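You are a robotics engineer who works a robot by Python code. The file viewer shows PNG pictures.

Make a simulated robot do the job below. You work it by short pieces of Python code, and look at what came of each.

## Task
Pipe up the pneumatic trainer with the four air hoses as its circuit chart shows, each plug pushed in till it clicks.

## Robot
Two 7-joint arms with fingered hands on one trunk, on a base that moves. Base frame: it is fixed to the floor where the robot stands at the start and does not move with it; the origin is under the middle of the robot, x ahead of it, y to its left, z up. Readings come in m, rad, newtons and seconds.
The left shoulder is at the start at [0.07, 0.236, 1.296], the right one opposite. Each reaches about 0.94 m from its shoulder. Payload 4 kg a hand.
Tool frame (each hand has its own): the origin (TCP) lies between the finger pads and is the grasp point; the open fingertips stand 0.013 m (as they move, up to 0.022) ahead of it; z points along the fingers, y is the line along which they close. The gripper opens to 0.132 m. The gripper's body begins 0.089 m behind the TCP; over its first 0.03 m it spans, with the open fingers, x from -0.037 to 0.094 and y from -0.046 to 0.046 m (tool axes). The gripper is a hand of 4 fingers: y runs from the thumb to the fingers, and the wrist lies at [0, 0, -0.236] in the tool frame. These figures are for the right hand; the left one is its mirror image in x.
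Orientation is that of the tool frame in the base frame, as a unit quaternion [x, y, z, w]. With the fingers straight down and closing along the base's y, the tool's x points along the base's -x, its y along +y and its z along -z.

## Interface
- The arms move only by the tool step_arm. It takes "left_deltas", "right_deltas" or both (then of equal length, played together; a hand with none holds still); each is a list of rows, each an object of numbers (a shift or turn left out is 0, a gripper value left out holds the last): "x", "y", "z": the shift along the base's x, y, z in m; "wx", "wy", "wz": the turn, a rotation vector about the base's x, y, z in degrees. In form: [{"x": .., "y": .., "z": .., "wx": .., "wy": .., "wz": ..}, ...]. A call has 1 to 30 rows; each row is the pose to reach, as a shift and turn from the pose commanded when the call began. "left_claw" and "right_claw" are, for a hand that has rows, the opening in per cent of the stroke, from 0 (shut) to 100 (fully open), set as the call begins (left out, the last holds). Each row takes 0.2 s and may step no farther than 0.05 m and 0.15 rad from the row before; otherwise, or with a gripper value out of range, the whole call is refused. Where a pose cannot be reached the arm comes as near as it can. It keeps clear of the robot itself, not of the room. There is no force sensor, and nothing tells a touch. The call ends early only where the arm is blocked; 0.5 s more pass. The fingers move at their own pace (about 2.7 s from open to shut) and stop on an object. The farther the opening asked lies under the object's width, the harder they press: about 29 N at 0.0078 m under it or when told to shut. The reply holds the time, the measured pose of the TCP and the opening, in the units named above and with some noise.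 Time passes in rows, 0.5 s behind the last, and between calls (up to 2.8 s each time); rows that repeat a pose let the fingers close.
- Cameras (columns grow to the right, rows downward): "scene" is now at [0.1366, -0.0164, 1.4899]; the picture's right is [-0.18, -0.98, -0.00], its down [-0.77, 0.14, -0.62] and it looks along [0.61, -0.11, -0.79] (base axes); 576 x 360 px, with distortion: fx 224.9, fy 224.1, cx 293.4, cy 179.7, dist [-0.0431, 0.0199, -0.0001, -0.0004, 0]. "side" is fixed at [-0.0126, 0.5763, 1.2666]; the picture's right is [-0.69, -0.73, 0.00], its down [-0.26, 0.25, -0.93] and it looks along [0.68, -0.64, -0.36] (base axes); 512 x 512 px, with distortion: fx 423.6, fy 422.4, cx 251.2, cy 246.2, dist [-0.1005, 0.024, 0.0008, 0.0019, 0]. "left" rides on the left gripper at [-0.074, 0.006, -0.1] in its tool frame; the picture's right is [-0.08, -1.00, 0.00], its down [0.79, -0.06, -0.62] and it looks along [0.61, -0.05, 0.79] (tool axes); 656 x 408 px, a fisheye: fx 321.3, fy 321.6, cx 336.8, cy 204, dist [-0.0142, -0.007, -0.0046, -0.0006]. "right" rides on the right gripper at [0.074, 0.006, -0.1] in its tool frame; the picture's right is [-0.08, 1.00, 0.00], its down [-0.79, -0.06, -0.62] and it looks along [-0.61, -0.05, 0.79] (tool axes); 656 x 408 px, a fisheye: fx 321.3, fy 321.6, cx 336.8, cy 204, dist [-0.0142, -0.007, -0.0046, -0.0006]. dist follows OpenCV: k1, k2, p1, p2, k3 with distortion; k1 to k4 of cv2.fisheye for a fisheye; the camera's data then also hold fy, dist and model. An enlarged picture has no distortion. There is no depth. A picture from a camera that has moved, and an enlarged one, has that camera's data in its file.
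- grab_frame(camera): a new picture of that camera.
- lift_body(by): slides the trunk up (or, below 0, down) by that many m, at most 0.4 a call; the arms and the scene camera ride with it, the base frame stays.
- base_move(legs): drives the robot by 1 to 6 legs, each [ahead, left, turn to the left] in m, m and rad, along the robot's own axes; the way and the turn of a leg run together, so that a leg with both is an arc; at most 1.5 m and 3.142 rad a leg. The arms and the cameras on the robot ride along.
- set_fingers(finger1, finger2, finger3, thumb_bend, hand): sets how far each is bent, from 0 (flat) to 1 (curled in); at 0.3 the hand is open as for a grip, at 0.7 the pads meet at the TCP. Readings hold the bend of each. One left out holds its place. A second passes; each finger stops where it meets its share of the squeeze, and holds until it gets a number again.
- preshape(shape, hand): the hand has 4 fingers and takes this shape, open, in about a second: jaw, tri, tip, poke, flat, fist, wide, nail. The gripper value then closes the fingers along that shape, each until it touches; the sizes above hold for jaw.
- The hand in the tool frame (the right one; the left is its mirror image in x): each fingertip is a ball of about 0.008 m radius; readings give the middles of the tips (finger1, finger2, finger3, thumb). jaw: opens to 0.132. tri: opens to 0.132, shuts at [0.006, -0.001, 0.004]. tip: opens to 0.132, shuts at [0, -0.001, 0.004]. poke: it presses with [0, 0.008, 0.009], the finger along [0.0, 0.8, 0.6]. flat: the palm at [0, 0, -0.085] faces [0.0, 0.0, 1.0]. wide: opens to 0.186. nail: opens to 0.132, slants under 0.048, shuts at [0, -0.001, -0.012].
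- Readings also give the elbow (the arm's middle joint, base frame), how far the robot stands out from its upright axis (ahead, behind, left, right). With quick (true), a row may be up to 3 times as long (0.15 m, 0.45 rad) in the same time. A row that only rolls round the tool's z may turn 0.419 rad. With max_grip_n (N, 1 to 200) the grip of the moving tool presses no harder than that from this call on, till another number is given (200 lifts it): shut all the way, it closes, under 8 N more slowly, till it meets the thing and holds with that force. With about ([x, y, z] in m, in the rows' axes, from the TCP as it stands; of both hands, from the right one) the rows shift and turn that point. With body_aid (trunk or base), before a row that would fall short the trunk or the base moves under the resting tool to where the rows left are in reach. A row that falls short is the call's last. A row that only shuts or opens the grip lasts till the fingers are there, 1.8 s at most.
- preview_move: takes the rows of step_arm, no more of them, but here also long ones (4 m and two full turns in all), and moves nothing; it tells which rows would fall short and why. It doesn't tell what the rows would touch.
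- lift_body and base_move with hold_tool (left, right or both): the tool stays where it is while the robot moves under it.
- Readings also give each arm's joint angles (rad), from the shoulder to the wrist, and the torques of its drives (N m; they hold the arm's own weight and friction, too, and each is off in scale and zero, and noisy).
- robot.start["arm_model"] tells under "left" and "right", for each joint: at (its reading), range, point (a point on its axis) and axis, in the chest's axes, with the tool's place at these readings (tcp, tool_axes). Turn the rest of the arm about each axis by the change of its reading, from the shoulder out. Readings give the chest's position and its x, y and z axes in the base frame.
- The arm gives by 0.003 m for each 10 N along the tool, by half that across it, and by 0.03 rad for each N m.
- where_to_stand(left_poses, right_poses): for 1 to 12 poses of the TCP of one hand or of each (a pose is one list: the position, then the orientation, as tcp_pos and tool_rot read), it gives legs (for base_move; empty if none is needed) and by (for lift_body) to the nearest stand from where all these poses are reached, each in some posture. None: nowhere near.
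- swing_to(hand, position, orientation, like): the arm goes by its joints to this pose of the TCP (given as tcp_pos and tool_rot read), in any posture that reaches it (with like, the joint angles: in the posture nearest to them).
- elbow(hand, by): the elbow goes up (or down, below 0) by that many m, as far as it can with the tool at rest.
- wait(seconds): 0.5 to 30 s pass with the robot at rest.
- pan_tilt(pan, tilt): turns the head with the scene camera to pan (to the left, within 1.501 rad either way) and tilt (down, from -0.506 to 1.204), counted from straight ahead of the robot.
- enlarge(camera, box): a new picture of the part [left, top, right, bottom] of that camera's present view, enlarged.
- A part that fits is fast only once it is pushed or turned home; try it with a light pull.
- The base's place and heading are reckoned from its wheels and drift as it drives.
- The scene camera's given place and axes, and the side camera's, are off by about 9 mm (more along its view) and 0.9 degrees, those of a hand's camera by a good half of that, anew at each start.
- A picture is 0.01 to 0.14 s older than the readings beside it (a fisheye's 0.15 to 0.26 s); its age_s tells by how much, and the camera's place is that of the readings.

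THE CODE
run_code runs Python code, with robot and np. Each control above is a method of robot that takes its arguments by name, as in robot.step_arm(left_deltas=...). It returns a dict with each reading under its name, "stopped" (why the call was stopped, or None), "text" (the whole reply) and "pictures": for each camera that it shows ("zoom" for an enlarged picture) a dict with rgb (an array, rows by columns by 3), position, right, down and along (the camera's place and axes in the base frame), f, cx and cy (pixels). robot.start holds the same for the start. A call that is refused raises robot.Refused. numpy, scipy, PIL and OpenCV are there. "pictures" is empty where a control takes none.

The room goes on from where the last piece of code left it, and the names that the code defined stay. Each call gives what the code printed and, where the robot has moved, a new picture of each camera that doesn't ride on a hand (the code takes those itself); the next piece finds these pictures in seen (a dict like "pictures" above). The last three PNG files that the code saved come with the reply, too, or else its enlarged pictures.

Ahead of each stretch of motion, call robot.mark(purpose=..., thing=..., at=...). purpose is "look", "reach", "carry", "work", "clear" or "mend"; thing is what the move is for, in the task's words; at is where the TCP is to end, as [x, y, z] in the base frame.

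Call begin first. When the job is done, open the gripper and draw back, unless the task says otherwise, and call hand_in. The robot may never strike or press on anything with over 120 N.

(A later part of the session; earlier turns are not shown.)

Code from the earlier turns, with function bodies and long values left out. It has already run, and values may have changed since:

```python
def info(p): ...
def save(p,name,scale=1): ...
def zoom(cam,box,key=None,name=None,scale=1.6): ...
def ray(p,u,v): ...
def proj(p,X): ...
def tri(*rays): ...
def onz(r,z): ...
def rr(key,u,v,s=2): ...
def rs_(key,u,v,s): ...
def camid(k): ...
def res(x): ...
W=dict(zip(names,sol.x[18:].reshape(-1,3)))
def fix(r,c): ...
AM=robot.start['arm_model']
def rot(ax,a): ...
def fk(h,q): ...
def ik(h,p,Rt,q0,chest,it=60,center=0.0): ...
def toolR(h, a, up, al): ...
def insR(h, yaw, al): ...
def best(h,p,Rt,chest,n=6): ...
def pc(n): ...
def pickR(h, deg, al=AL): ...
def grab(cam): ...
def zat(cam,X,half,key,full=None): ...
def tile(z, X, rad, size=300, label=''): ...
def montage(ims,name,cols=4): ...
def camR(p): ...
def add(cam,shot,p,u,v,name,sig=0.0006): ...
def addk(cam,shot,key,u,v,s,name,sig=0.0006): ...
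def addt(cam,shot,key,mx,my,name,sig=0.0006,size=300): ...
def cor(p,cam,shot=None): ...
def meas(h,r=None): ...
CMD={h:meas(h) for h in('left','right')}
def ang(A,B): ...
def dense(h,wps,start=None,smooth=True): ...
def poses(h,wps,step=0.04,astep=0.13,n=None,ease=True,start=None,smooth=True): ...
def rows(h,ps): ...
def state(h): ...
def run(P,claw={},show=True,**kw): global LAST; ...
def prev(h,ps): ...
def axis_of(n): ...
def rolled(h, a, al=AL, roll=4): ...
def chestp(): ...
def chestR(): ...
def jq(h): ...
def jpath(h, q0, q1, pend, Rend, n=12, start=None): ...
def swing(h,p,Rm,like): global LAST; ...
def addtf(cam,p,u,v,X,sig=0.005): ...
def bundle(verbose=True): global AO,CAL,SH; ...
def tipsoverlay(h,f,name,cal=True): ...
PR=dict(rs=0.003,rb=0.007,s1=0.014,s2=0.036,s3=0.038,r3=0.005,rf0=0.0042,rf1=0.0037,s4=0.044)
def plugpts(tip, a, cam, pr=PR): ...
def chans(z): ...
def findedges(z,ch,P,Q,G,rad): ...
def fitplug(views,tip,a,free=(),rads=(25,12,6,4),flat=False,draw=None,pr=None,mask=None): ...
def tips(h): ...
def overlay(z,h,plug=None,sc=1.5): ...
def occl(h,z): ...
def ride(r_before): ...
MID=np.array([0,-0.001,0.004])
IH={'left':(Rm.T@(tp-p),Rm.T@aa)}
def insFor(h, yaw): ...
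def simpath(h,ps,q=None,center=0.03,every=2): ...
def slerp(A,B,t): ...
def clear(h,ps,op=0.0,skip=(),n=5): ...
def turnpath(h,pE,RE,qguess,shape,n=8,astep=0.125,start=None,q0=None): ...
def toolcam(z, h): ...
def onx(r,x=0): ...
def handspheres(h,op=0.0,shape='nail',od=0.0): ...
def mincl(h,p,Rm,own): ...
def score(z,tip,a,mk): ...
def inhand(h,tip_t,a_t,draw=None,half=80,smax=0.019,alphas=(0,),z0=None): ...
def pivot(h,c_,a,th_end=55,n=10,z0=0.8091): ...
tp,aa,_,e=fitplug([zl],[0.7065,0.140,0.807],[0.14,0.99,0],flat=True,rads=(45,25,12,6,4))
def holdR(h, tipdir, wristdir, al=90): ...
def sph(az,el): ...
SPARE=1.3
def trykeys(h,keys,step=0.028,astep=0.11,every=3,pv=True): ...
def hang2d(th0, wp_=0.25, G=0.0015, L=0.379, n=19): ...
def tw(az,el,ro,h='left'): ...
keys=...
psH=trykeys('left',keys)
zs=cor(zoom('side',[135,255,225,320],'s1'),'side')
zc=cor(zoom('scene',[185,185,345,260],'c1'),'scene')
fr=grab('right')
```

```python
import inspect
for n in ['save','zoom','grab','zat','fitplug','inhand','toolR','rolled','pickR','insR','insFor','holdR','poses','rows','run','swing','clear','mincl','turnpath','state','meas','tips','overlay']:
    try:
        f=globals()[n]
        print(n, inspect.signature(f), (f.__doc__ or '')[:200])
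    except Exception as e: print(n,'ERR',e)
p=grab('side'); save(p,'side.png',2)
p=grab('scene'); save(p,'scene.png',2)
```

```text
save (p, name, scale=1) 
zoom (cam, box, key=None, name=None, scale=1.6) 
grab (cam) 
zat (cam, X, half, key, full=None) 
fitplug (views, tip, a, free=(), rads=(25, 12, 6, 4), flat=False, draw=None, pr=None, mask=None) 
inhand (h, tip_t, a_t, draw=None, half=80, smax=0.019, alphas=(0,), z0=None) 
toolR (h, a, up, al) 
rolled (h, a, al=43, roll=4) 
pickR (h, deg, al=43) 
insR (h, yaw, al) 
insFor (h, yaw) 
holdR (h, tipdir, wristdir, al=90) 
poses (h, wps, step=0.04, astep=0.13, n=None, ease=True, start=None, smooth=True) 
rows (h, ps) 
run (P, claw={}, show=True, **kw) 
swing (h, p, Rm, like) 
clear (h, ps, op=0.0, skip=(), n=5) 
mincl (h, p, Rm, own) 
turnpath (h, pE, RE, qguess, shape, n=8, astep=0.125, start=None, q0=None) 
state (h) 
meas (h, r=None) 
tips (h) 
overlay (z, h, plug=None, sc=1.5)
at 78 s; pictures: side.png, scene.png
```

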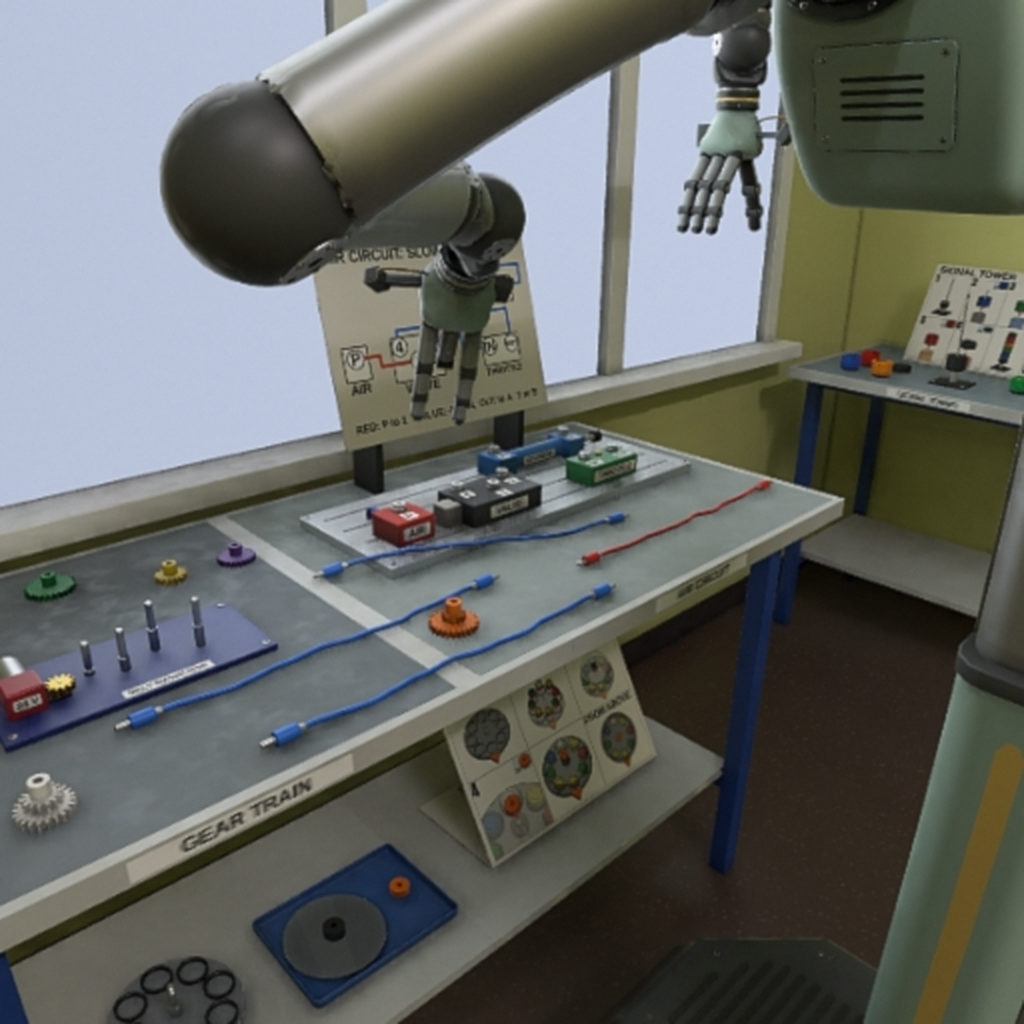

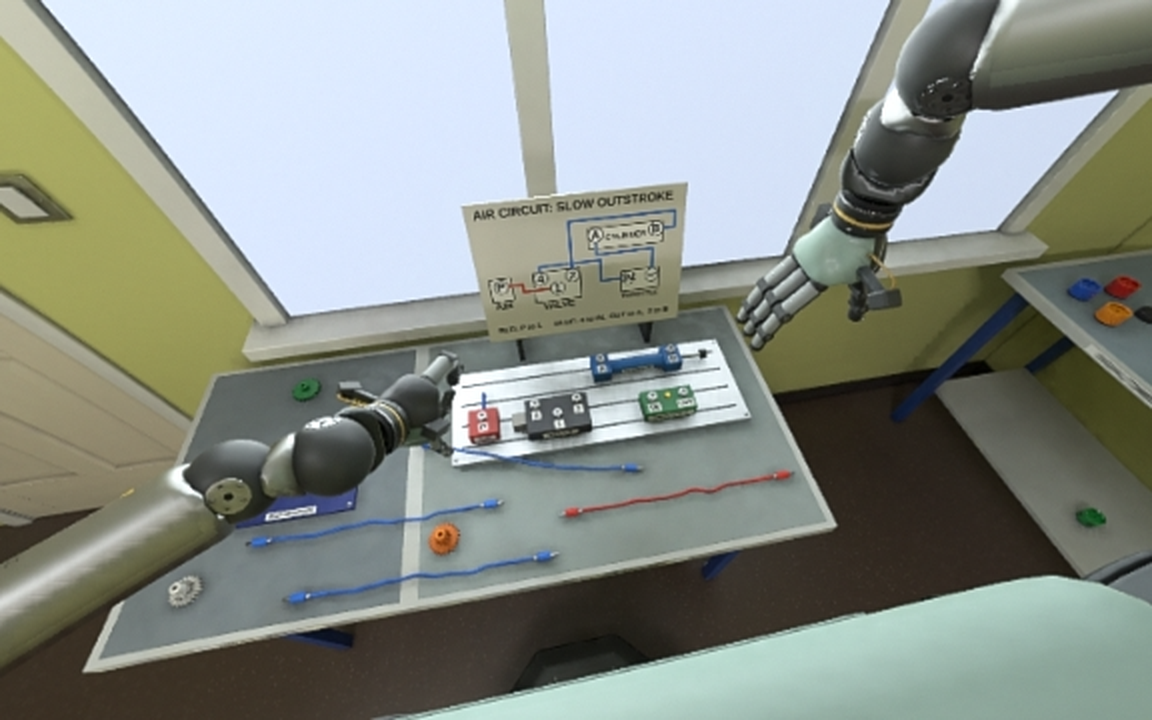

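```python
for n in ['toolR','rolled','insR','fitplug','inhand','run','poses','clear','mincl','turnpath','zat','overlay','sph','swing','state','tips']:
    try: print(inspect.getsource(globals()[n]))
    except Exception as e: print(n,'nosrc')
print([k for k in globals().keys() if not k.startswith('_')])
p=grab('left'); save(p,'left.png',1.5)
print(CMD['left'])
```

```text
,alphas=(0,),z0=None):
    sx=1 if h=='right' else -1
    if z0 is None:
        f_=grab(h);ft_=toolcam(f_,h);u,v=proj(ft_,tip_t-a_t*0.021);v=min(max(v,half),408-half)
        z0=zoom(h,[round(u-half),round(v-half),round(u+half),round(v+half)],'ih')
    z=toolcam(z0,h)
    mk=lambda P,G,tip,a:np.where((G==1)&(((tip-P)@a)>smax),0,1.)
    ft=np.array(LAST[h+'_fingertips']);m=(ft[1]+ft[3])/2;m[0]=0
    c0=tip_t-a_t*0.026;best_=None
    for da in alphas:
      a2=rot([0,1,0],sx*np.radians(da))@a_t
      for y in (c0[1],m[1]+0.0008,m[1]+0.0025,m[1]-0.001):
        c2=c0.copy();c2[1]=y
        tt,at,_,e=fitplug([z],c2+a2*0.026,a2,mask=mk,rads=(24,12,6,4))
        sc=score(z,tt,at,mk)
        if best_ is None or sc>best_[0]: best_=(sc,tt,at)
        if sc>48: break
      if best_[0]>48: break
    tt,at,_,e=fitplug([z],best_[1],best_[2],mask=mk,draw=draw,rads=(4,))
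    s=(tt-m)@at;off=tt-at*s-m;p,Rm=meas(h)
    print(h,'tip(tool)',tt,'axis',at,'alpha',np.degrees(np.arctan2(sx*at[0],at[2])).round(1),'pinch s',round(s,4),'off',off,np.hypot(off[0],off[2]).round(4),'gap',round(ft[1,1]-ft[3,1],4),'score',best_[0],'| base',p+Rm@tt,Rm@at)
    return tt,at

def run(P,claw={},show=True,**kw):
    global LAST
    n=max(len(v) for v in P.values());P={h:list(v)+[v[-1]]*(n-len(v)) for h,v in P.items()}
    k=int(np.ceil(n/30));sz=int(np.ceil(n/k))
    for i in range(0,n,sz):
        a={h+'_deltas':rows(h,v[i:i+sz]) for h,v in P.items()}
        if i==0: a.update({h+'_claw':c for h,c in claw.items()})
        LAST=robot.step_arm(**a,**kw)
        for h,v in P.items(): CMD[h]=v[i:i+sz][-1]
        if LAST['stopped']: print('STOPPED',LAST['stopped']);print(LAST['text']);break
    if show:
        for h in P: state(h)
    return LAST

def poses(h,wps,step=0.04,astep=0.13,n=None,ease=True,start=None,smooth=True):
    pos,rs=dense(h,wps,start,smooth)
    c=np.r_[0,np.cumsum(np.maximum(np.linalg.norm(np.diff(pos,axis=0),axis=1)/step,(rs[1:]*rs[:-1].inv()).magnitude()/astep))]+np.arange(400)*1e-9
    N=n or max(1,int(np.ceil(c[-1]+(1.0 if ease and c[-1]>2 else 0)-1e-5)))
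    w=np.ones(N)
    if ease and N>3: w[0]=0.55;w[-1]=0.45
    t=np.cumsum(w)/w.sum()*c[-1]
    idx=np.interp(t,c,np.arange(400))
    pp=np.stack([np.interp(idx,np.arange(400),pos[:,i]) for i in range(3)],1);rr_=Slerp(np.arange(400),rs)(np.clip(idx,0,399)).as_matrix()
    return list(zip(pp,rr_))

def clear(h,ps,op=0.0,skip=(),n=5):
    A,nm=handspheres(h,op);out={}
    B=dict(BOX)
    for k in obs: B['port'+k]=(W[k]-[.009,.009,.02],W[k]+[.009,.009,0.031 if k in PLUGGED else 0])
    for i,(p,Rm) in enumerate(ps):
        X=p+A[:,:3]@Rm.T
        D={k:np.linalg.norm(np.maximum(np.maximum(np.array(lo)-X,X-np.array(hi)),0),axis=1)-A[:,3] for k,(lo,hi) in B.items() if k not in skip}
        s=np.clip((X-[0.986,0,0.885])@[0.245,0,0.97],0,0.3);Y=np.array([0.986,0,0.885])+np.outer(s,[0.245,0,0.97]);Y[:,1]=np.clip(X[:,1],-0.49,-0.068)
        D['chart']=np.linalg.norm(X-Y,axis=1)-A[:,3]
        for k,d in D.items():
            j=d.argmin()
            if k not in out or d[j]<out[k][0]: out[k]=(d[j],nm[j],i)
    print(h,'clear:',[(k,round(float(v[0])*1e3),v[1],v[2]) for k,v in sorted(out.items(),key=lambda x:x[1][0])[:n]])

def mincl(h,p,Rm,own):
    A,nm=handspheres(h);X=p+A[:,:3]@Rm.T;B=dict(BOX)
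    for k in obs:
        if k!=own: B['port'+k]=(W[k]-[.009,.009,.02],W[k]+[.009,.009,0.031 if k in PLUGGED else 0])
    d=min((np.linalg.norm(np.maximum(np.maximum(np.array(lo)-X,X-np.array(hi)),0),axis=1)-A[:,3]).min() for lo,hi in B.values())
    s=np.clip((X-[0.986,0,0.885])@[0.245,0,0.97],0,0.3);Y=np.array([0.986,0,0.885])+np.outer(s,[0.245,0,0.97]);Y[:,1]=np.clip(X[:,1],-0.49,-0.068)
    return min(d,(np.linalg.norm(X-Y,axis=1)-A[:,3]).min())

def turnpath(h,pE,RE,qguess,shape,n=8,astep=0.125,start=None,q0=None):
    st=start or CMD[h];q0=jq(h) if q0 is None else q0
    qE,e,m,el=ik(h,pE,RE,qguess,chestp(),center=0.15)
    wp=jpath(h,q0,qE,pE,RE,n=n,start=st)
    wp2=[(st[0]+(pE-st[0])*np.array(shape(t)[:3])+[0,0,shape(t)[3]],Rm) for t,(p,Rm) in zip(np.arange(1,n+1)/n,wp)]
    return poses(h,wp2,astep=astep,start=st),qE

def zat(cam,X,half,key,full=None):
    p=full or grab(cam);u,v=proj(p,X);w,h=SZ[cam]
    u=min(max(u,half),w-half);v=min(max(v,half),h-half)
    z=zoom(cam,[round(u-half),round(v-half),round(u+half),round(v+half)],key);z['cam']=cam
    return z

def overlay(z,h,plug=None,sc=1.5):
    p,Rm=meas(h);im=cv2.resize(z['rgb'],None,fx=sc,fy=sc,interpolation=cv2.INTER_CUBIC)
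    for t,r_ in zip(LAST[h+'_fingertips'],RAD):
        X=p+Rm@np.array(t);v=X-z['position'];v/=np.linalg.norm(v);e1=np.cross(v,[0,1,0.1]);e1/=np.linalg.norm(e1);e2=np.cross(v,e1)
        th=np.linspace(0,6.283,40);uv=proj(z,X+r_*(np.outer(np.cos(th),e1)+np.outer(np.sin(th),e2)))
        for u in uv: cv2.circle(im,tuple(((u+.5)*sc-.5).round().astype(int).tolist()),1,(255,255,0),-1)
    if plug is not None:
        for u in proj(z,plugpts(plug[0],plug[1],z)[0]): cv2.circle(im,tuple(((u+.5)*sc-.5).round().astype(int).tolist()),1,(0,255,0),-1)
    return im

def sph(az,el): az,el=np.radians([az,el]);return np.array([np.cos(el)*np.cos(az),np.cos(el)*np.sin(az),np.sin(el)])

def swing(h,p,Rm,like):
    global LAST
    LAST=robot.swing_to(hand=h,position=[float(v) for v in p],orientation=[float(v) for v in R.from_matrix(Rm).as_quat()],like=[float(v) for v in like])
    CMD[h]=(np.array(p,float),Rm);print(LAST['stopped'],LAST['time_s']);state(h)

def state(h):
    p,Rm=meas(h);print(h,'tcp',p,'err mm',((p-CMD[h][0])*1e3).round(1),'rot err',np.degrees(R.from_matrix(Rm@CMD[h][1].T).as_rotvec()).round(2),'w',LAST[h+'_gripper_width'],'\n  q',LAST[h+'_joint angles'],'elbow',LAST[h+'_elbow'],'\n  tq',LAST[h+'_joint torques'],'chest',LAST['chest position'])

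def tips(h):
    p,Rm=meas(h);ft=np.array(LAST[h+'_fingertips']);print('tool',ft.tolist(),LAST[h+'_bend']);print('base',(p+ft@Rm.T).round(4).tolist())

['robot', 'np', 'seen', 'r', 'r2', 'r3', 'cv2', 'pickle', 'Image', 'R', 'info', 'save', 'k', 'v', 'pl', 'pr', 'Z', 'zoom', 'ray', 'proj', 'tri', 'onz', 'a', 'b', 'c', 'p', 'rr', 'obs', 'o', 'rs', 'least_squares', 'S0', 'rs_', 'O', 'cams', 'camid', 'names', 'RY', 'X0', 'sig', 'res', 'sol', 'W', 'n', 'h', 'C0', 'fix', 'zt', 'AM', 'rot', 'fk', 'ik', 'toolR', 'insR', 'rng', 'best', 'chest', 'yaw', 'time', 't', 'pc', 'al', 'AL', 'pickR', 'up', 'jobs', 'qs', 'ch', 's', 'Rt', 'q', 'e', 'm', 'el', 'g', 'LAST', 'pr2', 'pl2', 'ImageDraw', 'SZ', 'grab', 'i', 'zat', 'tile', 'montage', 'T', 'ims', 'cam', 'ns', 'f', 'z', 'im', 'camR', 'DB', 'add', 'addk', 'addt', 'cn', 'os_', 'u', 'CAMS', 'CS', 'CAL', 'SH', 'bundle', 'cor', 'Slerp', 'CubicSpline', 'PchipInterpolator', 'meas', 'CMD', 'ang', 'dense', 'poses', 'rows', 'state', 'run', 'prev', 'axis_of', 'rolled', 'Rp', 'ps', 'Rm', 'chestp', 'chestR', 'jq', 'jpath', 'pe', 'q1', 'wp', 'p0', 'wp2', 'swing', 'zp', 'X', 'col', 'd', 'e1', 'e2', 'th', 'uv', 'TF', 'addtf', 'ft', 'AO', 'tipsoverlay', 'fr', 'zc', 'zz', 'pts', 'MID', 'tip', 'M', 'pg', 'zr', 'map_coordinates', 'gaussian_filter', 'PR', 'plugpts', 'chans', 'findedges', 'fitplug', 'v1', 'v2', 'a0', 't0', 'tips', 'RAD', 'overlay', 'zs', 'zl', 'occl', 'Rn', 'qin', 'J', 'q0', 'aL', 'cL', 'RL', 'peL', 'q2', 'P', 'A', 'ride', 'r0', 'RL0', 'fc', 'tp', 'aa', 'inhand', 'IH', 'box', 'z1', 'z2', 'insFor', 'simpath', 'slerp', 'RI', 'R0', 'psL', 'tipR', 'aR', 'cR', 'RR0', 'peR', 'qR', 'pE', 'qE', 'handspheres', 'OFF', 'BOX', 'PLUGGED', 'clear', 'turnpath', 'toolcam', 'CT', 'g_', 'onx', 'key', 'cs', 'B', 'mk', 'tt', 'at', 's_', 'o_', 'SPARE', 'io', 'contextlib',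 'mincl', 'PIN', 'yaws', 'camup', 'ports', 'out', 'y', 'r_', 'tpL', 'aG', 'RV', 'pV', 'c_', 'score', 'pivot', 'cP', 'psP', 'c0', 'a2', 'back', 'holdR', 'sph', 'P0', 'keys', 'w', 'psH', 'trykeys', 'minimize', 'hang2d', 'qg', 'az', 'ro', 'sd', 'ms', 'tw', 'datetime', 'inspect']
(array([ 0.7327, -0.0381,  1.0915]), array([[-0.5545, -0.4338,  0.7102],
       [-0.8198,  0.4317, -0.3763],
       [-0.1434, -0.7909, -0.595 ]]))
at 78 s; pictures: left.png
```

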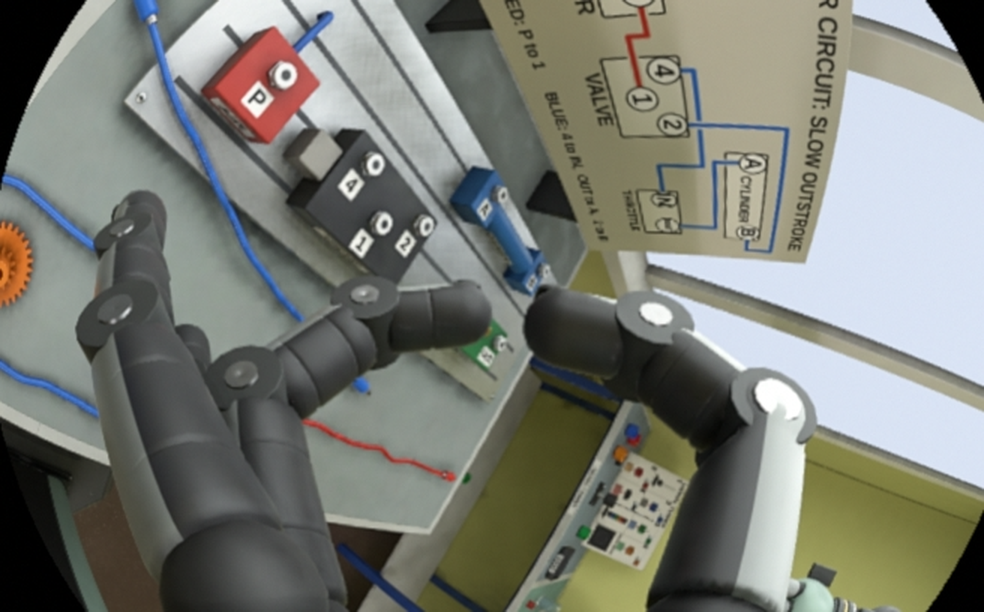

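```python
zs=zat('side',np.array([0.785,0.105,0.808]),24,'s2')
fl=grab('left');print(proj(fl,np.array([0.785,0.085,0.812])))
zl=zoom('left',[55,0,145,90],'l2')
save(zs,'a.png',1.6);save(zl,'b.png',1.6)
print(zs['rgb'].shape,zl['rgb'].shape)
```

```text
[82.3368  7.6604]
(512, 512, 3) (656, 656, 3)
at 78 s; pictures: a.png, b.png
```

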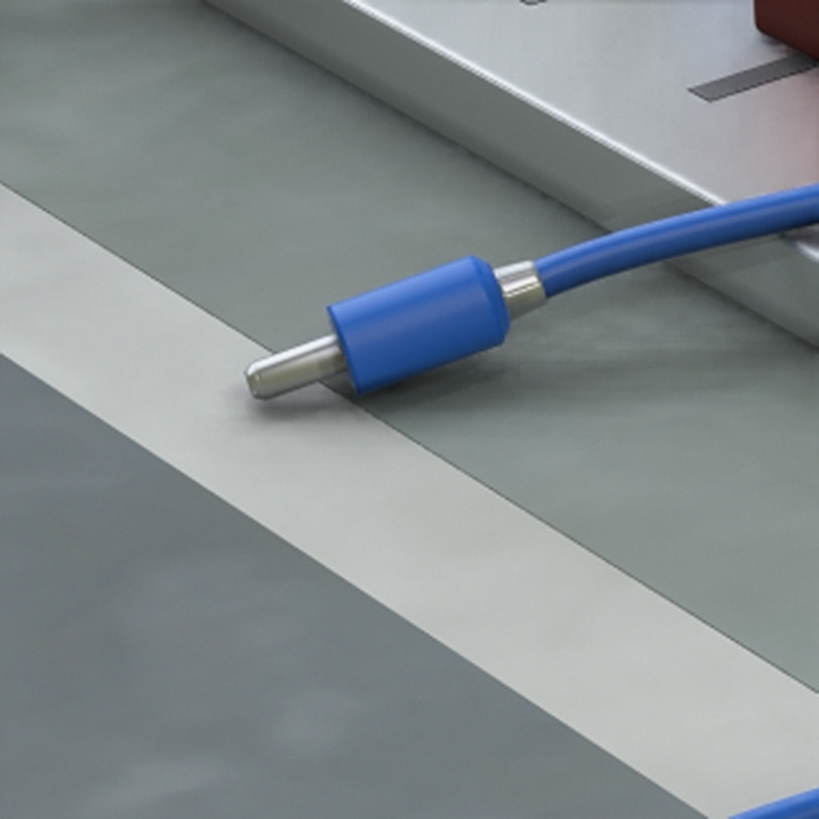

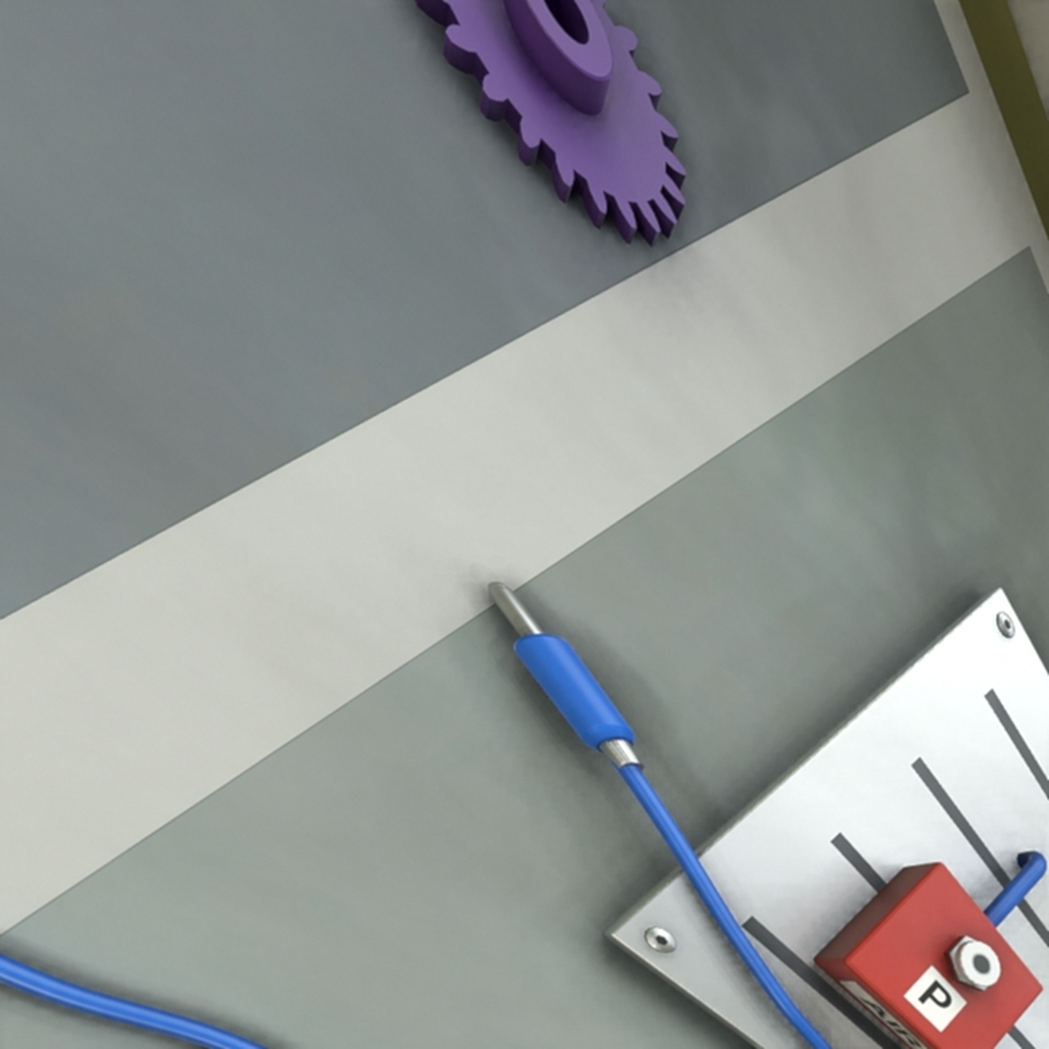

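```python
v1=cor(zs,'side');v2=cor(zl,'left')
t_=tri([(v1,(252/1.6,381/1.6)),(v2,(495/1.6,586/1.6))]) if True else None
print(t_)
f_=tri([(v1,(540/1.6,279/1.6)),(v2,(628/1.6,763/1.6))]);print(f_)
```

```text
Traceback (most recent call last):
  File "code70", line 2, in <module>
    t_=tri([(v1,(252/1.6,381/1.6)),(v2,(495/1.6,586/1.6))]) if True else None
       ~~~^^^^^^^^^^^^^^^^^^^^^^^^^^^^^^^^^^^^^^^^^^^^^^^^^
  File "code3", line 34, in tri
    M=np.eye(3)-np.outer(d,d);A+=M;b+=M@o
                ~~~~~~~~^^^^^
ValueError: setting an array element with a sequence. The requested array has an inhomogeneous shape after 1 dimensions. The detected shape was (2,) + inhomogeneous part.
at 78 s; pictures: none, as the robot has not moved
```

```python
t_,e=tri(ray(v1,252/1.6,381/1.6),ray(v2,495/1.6,586/1.6));print(t_,e)
f_,e=tri(ray(v1,540/1.6,279/1.6),ray(v2,628/1.6,763/1.6));print(f_,e,np.linalg.norm(t_-f_))
tp,aa,_,e=fitplug([v1,v2],t_,t_-f_,rads=(12,6,4),draw='fit.png');print(tp,aa,e,tp-aa*0.026,np.degrees(np.arcsin(aa[2])),np.degrees(np.arctan2(aa[1],aa[0])))
```

```text
[0.8099 0.1008 0.8022] [0.003214929991577113, 0.003214929991577415]
[0.7943 0.0621 0.8121] [0.0022999569423470664, 0.002299956942347107] 0.04296127129747908
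Traceback (most recent call last):
  File "code72", line 3, in <module>
    tp,aa,_,e=fitplug([v1,v2],t_,t_-f_,rads=(12,6,4),draw='fit.png');print(tp,aa,e,tp-aa*0.026,np.degrees(np.arcsin(aa[2])),np.degrees(np.arctan2(aa[1],aa[0])))
              ~~~~~~~^^^^^^^^^^^^^^^^^^^^^^^^^^^^^^^^^^^^^^^^^^^^^^^
  File "code22", line 71, in fitplug
    save(np.hstack(ims),draw)
         ~~~~~~~~~^^^^^
ValueError: all the input array dimensions except for the concatenation axis must match exactly, but along dimension 0, the array at index 0 has size 768 and the array at index 1 has size 984
at 78 s; pictures: none, as the robot has not moved
```

```python
import linecache
ks=sorted([k for k in linecache.cache if k.startswith('code') and k[4:].isdigit()],key=lambda s:int(s[4:]))
print(ks)
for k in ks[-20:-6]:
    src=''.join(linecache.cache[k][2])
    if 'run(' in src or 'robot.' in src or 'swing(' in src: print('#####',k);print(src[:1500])
```

```text
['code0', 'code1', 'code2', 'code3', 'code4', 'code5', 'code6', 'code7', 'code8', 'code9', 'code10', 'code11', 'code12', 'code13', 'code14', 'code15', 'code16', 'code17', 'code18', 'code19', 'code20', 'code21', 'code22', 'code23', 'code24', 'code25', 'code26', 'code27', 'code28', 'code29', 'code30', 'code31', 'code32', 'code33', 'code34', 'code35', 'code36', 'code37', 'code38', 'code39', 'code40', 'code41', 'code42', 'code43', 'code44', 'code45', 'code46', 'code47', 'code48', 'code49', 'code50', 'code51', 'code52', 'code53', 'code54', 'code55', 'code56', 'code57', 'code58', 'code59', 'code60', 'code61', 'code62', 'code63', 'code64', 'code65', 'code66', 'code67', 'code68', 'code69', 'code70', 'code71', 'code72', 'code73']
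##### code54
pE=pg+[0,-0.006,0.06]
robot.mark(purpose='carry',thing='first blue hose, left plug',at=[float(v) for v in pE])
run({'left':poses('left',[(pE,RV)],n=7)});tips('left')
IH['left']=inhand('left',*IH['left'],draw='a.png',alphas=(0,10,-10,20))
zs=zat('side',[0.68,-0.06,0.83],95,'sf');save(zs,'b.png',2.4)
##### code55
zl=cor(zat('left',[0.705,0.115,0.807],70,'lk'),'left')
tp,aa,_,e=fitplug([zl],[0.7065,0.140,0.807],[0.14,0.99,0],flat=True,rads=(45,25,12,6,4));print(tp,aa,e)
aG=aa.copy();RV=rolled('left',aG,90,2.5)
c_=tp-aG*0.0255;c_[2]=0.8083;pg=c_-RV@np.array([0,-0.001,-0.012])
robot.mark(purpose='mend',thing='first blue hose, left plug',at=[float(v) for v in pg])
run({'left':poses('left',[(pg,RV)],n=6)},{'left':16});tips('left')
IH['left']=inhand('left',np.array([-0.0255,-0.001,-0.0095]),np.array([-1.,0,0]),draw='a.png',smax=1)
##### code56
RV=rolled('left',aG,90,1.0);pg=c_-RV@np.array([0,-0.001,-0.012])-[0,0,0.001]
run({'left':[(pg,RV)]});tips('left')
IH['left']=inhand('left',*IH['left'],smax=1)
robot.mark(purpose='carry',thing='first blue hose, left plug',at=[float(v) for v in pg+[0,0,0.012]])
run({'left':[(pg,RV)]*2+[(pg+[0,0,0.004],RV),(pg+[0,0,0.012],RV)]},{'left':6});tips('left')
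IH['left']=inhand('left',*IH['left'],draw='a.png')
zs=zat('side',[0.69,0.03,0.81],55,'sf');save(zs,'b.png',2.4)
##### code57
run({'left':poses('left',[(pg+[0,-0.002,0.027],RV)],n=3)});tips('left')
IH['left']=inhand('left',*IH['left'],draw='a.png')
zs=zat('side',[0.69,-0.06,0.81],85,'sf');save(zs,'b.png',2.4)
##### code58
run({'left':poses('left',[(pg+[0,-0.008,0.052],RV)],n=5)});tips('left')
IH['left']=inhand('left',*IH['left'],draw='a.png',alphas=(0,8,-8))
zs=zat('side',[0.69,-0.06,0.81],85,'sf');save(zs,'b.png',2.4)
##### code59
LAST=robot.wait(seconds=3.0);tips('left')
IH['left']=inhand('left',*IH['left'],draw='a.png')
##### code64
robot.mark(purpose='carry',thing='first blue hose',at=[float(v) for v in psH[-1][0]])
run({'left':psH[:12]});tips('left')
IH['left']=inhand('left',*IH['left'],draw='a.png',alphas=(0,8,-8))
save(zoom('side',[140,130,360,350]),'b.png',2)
at 78 s; pictures: none, as the robot has not moved
```

```python
tp,aa,_,e=fitplug([v1,v2],t_,t_-f_,rads=(12,6,4));print(tp,aa,e,np.degrees(np.arcsin(aa[2])),np.degrees(np.arctan2(aa[1],aa[0])))
# side view alone with tip on bench
t1=onz(ray(v1,252/1.6,381/1.6),0.8032);print('side only tip',t1)
t2=onz(ray(v2,495/1.6,586/1.6),0.8032);print('left only tip',t2)
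aG=sph(68,-14);tipG=np.array([0.810,0.101,0.8032])
cG=tipG-aG*0.031
RG=rolled('left',aG,48,2.0);pG=cG-RG@MID
pre=pG-RG[:,2]*0.035+[0,0,0.012]
print(cG,pG,pre,RG)
psA=poses('left',[(pre+[-0.01,-0.03,0.07],slerp(CMD['left'][1],RG,0.8)),(pre,RG)])
print(len(psA));q_=simpath('left',psA);prev('left',psA)
print(robot.start['arm_model']['left'].keys() if isinstance(robot.start['arm_model']['left'],dict) else '', AM['left']['range'])
```

```text
[0.8077 0.0985 0.8046] [ 0.3719  0.8949 -0.2466] 0.09321236193448984 -14.276782369793468 67.43396118326997
side only tip [0.8114 0.1035 0.8032]
left only tip [0.8075 0.0982 0.8032]
[0.7987 0.0731 0.8107] [0.7972 0.0717 0.8143] [0.7919 0.0561 0.8572] [[-0.3524 -0.9235  0.1519]
 [-0.8098  0.3822  0.4451]
 [-0.4691  0.0339 -0.8825]]
10
0 [ 0.58  0.93 -1.01  2.2  -0.49 -0.87 -1.93] e 0.0 m 0.31 [0.4  0.35 1.26]
2 [ 0.71  0.74 -1.    2.04 -1.04 -1.02 -1.53] e 0.0 m 0.42 [0.46 0.3  1.24]
4 [ 0.83  0.56 -1.09  1.77 -1.39 -1.05 -1.25] e 0.0 m 0.08 [0.5  0.25 1.24]
6 [ 0.95  0.4  -1.27  1.4  -1.46 -1.   -1.18] e 0.0 m 0.01 [0.54 0.2  1.26]
8 [ 0.98  0.21 -1.38  0.9  -1.33 -0.94 -1.36] e 0.0 m 0.14 [0.56 0.13 1.25]
9 [ 0.97  0.15 -1.39  0.76 -1.27 -0.92 -1.44] e 0.0 m 0.2 [0.56 0.11 1.25]
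every row is in reach
left fingertips at the last pose, as now bent (base frame): [[0.704, 0.109, 0.882], [0.779, 0.056, 0.866], [0.689, 0.071, 0.86], [0.803, 0.045, 0.868]]
dict_keys(['at', 'range', 'point', 'axis', 'slides', 'tcp', 'tool_axes']) [[-1.15192, 2.96706], [-0.40143, 2.56563], [-2.56563, 2.56563], [0.03491, 2.51327], [-1.46608, 1.46608], [-2.00713, 2.00713], [-3.00197, 3.00197]]
at 78 s; pictures: scene, side
```

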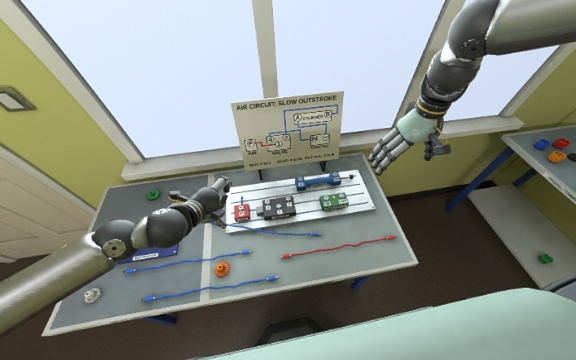

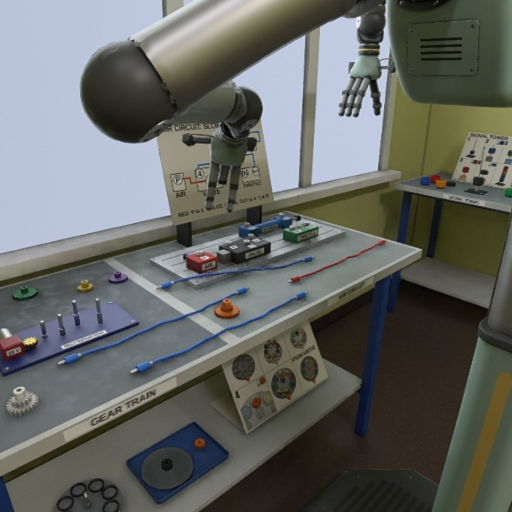

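```python
def handspheres(h,op=0.0,shape='tip',od=0.0):
    S=[]
    def chain(pts,r0,r1,nm):
        pts=np.array(pts)
        for i in range(len(pts)-1):
            for t in np.linspace(0,1,4): S.append((*(pts[i]+(pts[i+1]-pts[i])*t),r0+(r1-r0)*(i+t)/(len(pts)-1),nm))
    od=SPARE
    for x,nm in((0.023,'f1'),(-0.023,'f3')): chain([(x,0.103-0.016*od,-0.012+0.012*od),(x,0.068-0.004*od,-0.052+0.004*od),(x,0.03,-0.092)],0.0085,0.0115,nm)
    chain([(0,0.014+op,0.005),(0,0.031+op,-0.008),(0,0.050+op*.6,-0.040),(0,0.03,-0.092)],0.0085,0.0115,'f2')
    chain([(0,-0.017-op,0.004),(0,-0.036-op,-0.011),(0,-0.050-op*.6,-0.044),(0,-0.03,-0.092)],0.01,0.012,'th')
    S+=[(0,0,-0.125,0.044,'palm'),(0.018,0.02,-0.105,0.022,'palm'),(-0.018,0.02,-0.105,0.022,'palm'),(0.018,-0.02,-0.105,0.022,'palm'),(-0.018,-0.02,-0.105,0.022,'palm'),(0,0,-0.18,0.043,'wr'),(0,0,-0.236,0.055,'wr'),(0.079,0.006,-0.106,0.019,'cam'),(0.055,0.006,-0.106,0.008,'cam')]
    A=np.array([s[:4] for s in S],float)
    if h=='left': A[:,0]*=-1
    return A,[s[4] for s in S]
print(ik('left',pG,RG,q_,chestp(),center=0.1))
clear('left',[(pG,RG)],op=0.006)
for yaw in (90,75,60,45,30,15,0,-15):
    RI=insR('left',yaw,48);pI=W['2']+[0,0,0.031-0.014]-RI@MID
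    q,e,m,el=ik('left',pI,RI,[0.8,0.4,-1.2,1.4,-0.7,-0.5,0.8],chestp(),center=0.15)
    print(yaw,round(mincl('left',pI,RI,'2')*1e3),q.round(2),round(e,4),round(m,2),el.round(2))
```

```text
(array([ 0.8901,  0.1309, -1.3068,  0.6219, -1.0126, -0.9708, -1.7335]), np.float64(1.1385969110836307e-05), np.float64(0.4534380004688401), array([0.5414, 0.1023, 1.228 ]))
left clear: [('table', -5, 'f3', 0), ('board', 7, 'th', 0), ('portP', 27, 'palm', 0), ('air', 27, 'palm', 0), ('gear', 70, 'f3', 0)]
90 19 [ 1.06 -0.04 -1.99  0.37 -0.34  0.79 -0.7 ] 0.0 0.34 [0.56 0.04 1.26]
75 19 [ 0.94  0.18 -1.5   0.8  -0.52  0.25 -0.86] 0.0 0.59 [0.55 0.12 1.24]
60 17 [ 0.84  0.28 -1.44  1.05 -0.37 -0.07 -0.69] 0.0 0.68 [0.52 0.15 1.21]
45 19 [ 0.77  0.29 -1.44  1.18 -0.2  -0.35 -0.55] 0.0 0.69 [0.51 0.16 1.2 ]
30 19 [ 0.74  0.24 -1.48  1.23 -0.03 -0.6  -0.43] 0.0 0.64 [0.5  0.14 1.19]
15 19 [ 0.76  0.15 -1.58  1.19  0.09 -0.84 -0.24] 0.0 0.56 [0.51 0.11 1.19]
0 16 [ 0.82  0.03 -1.68  1.08  0.04 -1.06  0.08] 0.0 0.43 [0.52 0.07 1.2 ]
-15 15 [ 0.83 -0.13 -1.66  0.88 -0.11 -1.2   0.37] 0.0 0.27 [0.51 0.01 1.21]
at 78 s; pictures: none, as the robot has not moved
```

```python
robot.mark(purpose='mend',thing='first blue hose, left plug',at=[float(v) for v in pG])
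LAST=robot.preshape(shape='tip',hand='left')
run({'left':psA},{'left':20});tips('left')
zl=cor(zat('left',tipG-aG*0.022,50,'lk'),'left');zs=cor(zat('side',tipG-aG*0.022+[0,0,0.01],34,'sk'),'side')
tp2,aa2,_,e=fitplug([zl],tp,aa,rads=(45,25,12,6,4),draw='a.png');print(tp2,aa2,e,np.degrees(np.arcsin(aa2[2])),np.degrees(np.arctan2(aa2[1],aa2[0])))
save(overlay(zs,'left'),'b.png')
```

```text
left tcp [0.7929 0.0563 0.856 ] err mm [ 1.   0.2 -1.2] rot err [ 0.05  0.16 -0.04] w 0.0266 
  q [1.011, 0.152, -1.492, 0.773, -1.281, -0.843, -1.374] elbow [0.5618, 0.1071, 1.2582] 
  tq [20.12, -1.2, 4.69, 2.14, -0.22, -0.51, -0.11] chest [0.2, -0.1514, 1.4409]
tool [[-0.0234, 0.1025, -0.0118], [0.0, 0.0171, 0.0045], [0.023, 0.1016, -0.0121], [0.0007, -0.0245, 0.0029]] [0.01, 0.65, 0.01, 0.61]
base [[0.7048, 0.1092, 0.8811], [0.7778, 0.0649, 0.8527], [0.6892, 0.0712, 0.8596], [0.8157, 0.0476, 0.8522]]
[0.8062 0.1011 0.8034] [ 0.3465  0.8976 -0.2724] 0.0 -15.807043935179705 68.8955357010227
at 82 s; pictures: scene, side, a.png, b.png
```

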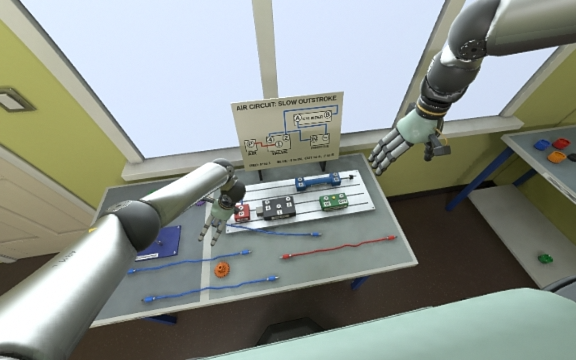

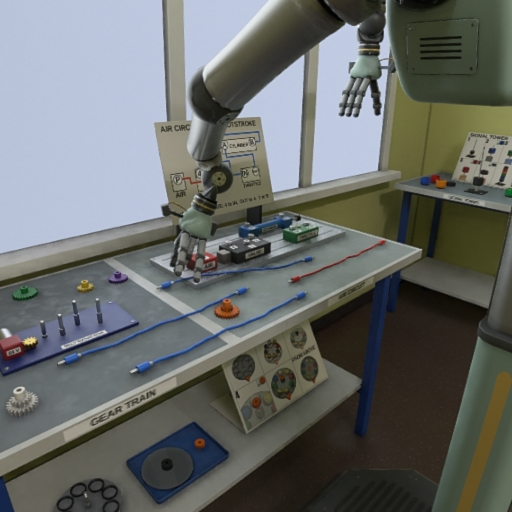

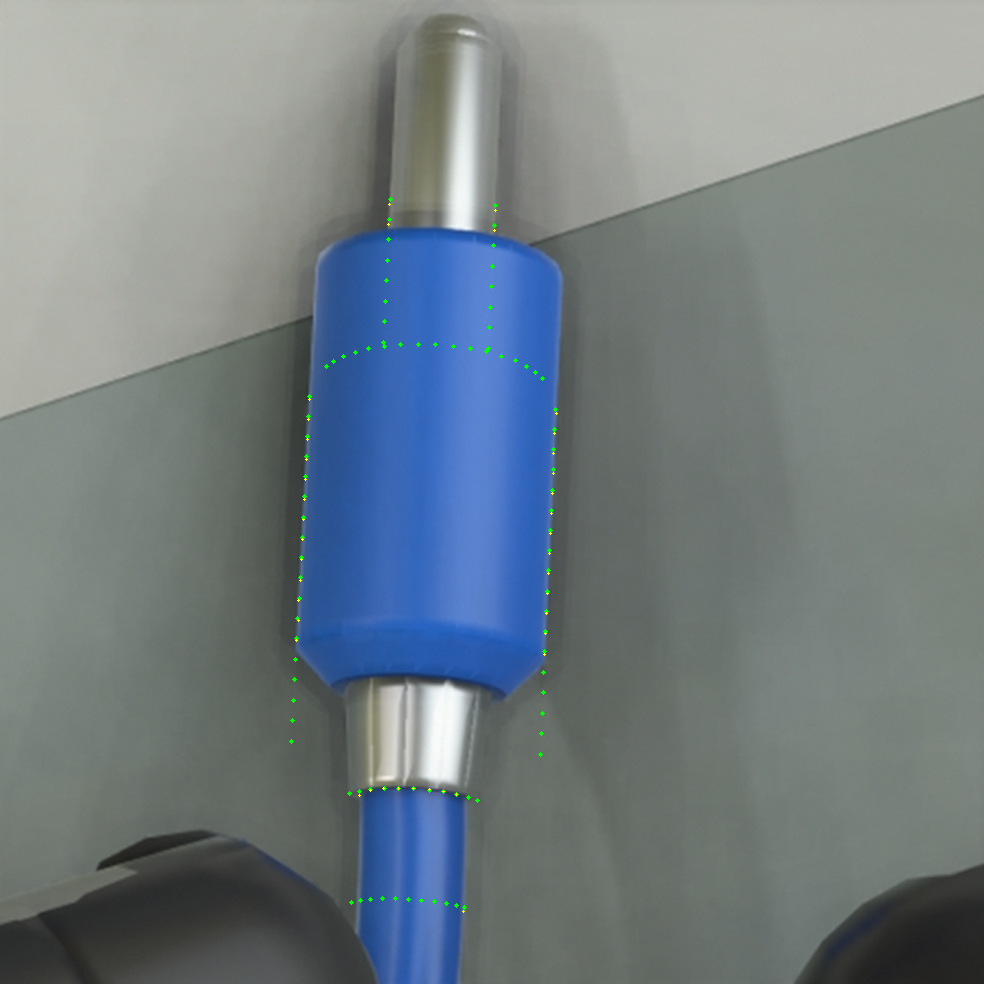

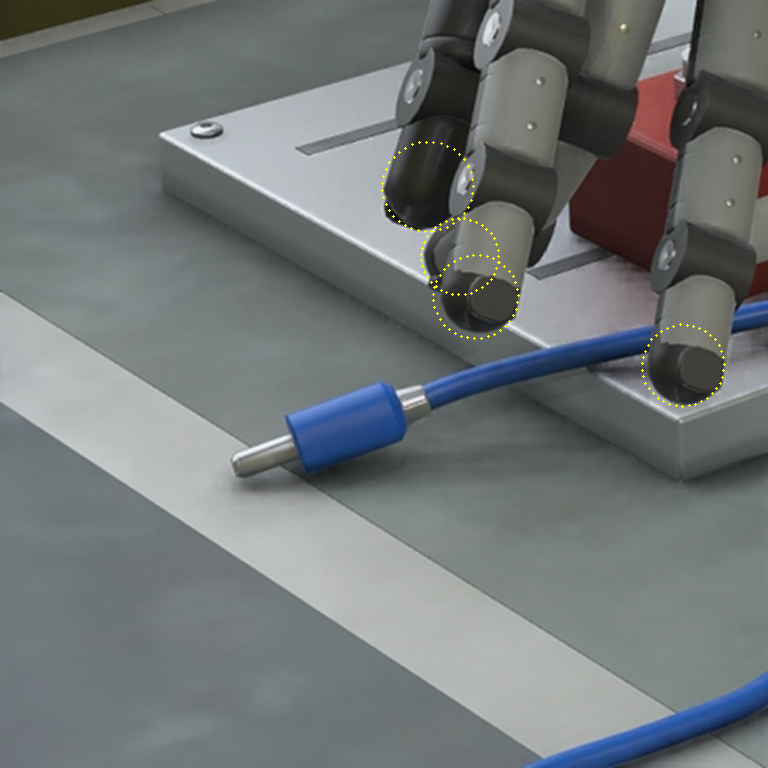

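```python
zl=cor(zat('left',tp2-aa2*0.017,60,'lk'),'left')
tp3,aa3,_,e=fitplug([zl],tp2+aa2*0.006,aa2,rads=(25,12,6,4),draw='a.png');print(tp3,aa3,e,np.degrees(np.arcsin(aa3[2])),np.degrees(np.arctan2(aa3[1],aa3[0])))
tp4,aa4,_,e=fitplug([zl,v1],tp3,aa3,rads=(25,12,6,4));print(tp4,aa4,e,np.degrees(np.arcsin(aa4[2])),np.degrees(np.arctan2(aa4[1],aa4[0])))
print(tp3-aa3*0.03,tp4-aa4*0.03,PR)
print(meas('left')[0],zl['position'])
```

```text
[0.8087 0.1077 0.8038] [ 0.3546  0.9158 -0.1887] 0.1630291149713694 -10.874041562776517 68.83203994455178
[0.8086 0.1074 0.8042] [ 0.3513  0.9103 -0.2189] 0.3180235541623663 -12.645375220915042 68.89612736011044
[0.7981 0.0802 0.8094] [0.7981 0.08   0.8108] {'rs': 0.003, 'rb': 0.007, 's1': 0.014, 's2': 0.036, 's3': 0.03827, 'r3': 0.005, 'rf0': 0.0042, 'rf1': 0.0037, 's4': 0.0443}
[0.7929 0.0563 0.856 ] [0.7979 0.074  0.9801]
at 82 s; pictures: a.png
```

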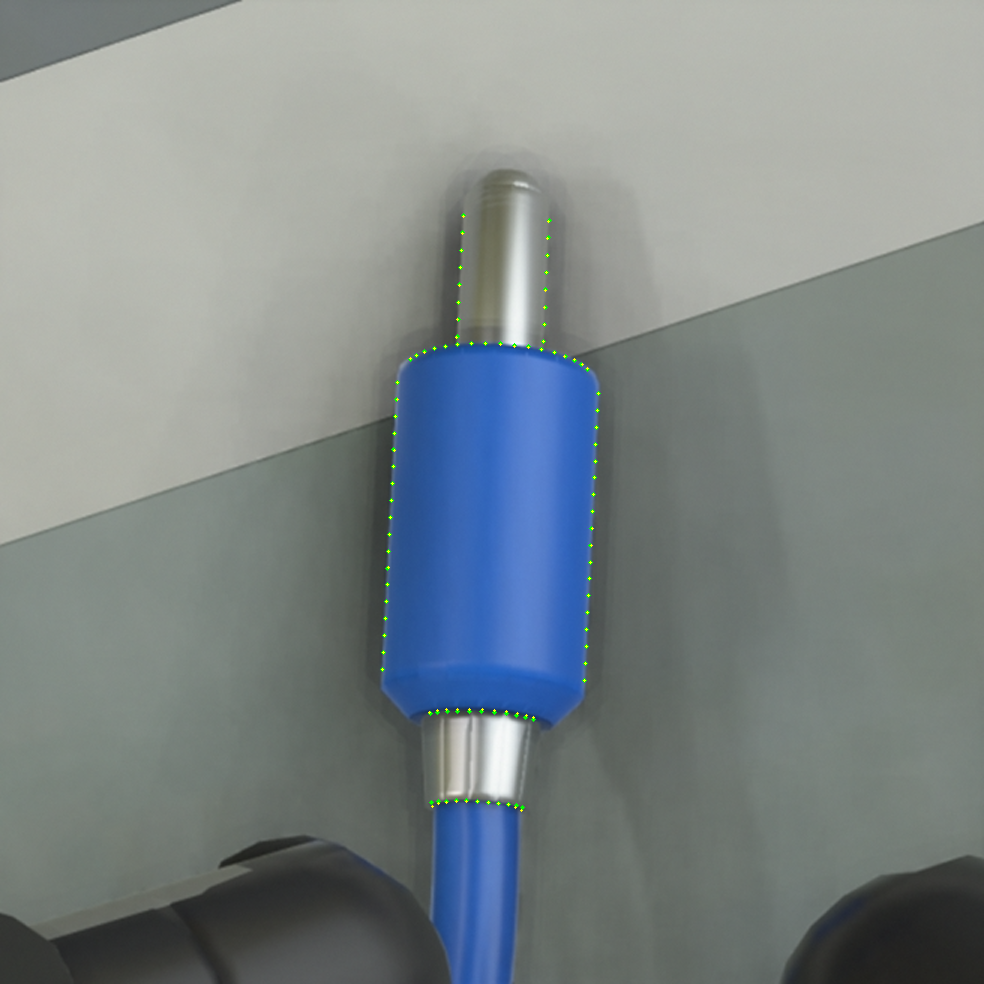

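```python
aG=sph(68.9,-12);cG=np.array([0.7981,0.0801,0.8108])
RG=rolled('left',aG,48,1.5);pG=cG-RG@np.array([0,-0.0018,0.004])
run({'left':poses('left',[(pG+[0,-0.001,0.012],RG),(pG,RG)],n=5)},{'left':17});tips('left')
p_,R_=meas('left')
IH['left']=inhand('left',R_.T@(cG+aG*0.03-p_),R_.T@aG,draw='a.png',smax=1)
zs=cor(zat('side',cG,20,'sk'),'side');save(overlay(zs,'left'),'b.png')
```

```text
left tcp [0.7966 0.0767 0.8156] err mm [ 0.8 -2.2  1.3] rot err [ 0.13 -0.27  0.21] w 0.0225 
  q [0.967, 0.108, -1.559, 0.609, -1.089, -0.812, -1.499] elbow [0.5534, 0.0907, 1.2441] 
  tq [16.63, -1.25, 3.27, 2.2, -0.29, 0.02, -0.08] chest [0.1997, -0.1514, 1.4416]
tool [[-0.0234, 0.1025, -0.0118], [0.0008, 0.0192, 0.005], [0.023, 0.1024, -0.0123], [-0.0007, -0.0194, 0.0027]] [0.01, 0.64, 0.01, 0.63]
base [[0.7067, 0.1269, 0.8398], [0.7793, 0.0854, 0.8113], [0.6917, 0.0894, 0.8169], [0.8154, 0.0715, 0.8132]]
left tip(tool) [-0.0209 -0.0009  0.0267] axis [-0.744  -0.0012  0.6682] alpha 48.1 pinch s 0.0308 off [ 0.002  -0.0008  0.0022] 0.003 gap 0.0386 score 81.0 | base [0.8086 0.1058 0.8031] [ 0.351   0.9141 -0.2029]
at 83 s; pictures: scene, side, a.png, b.png
```

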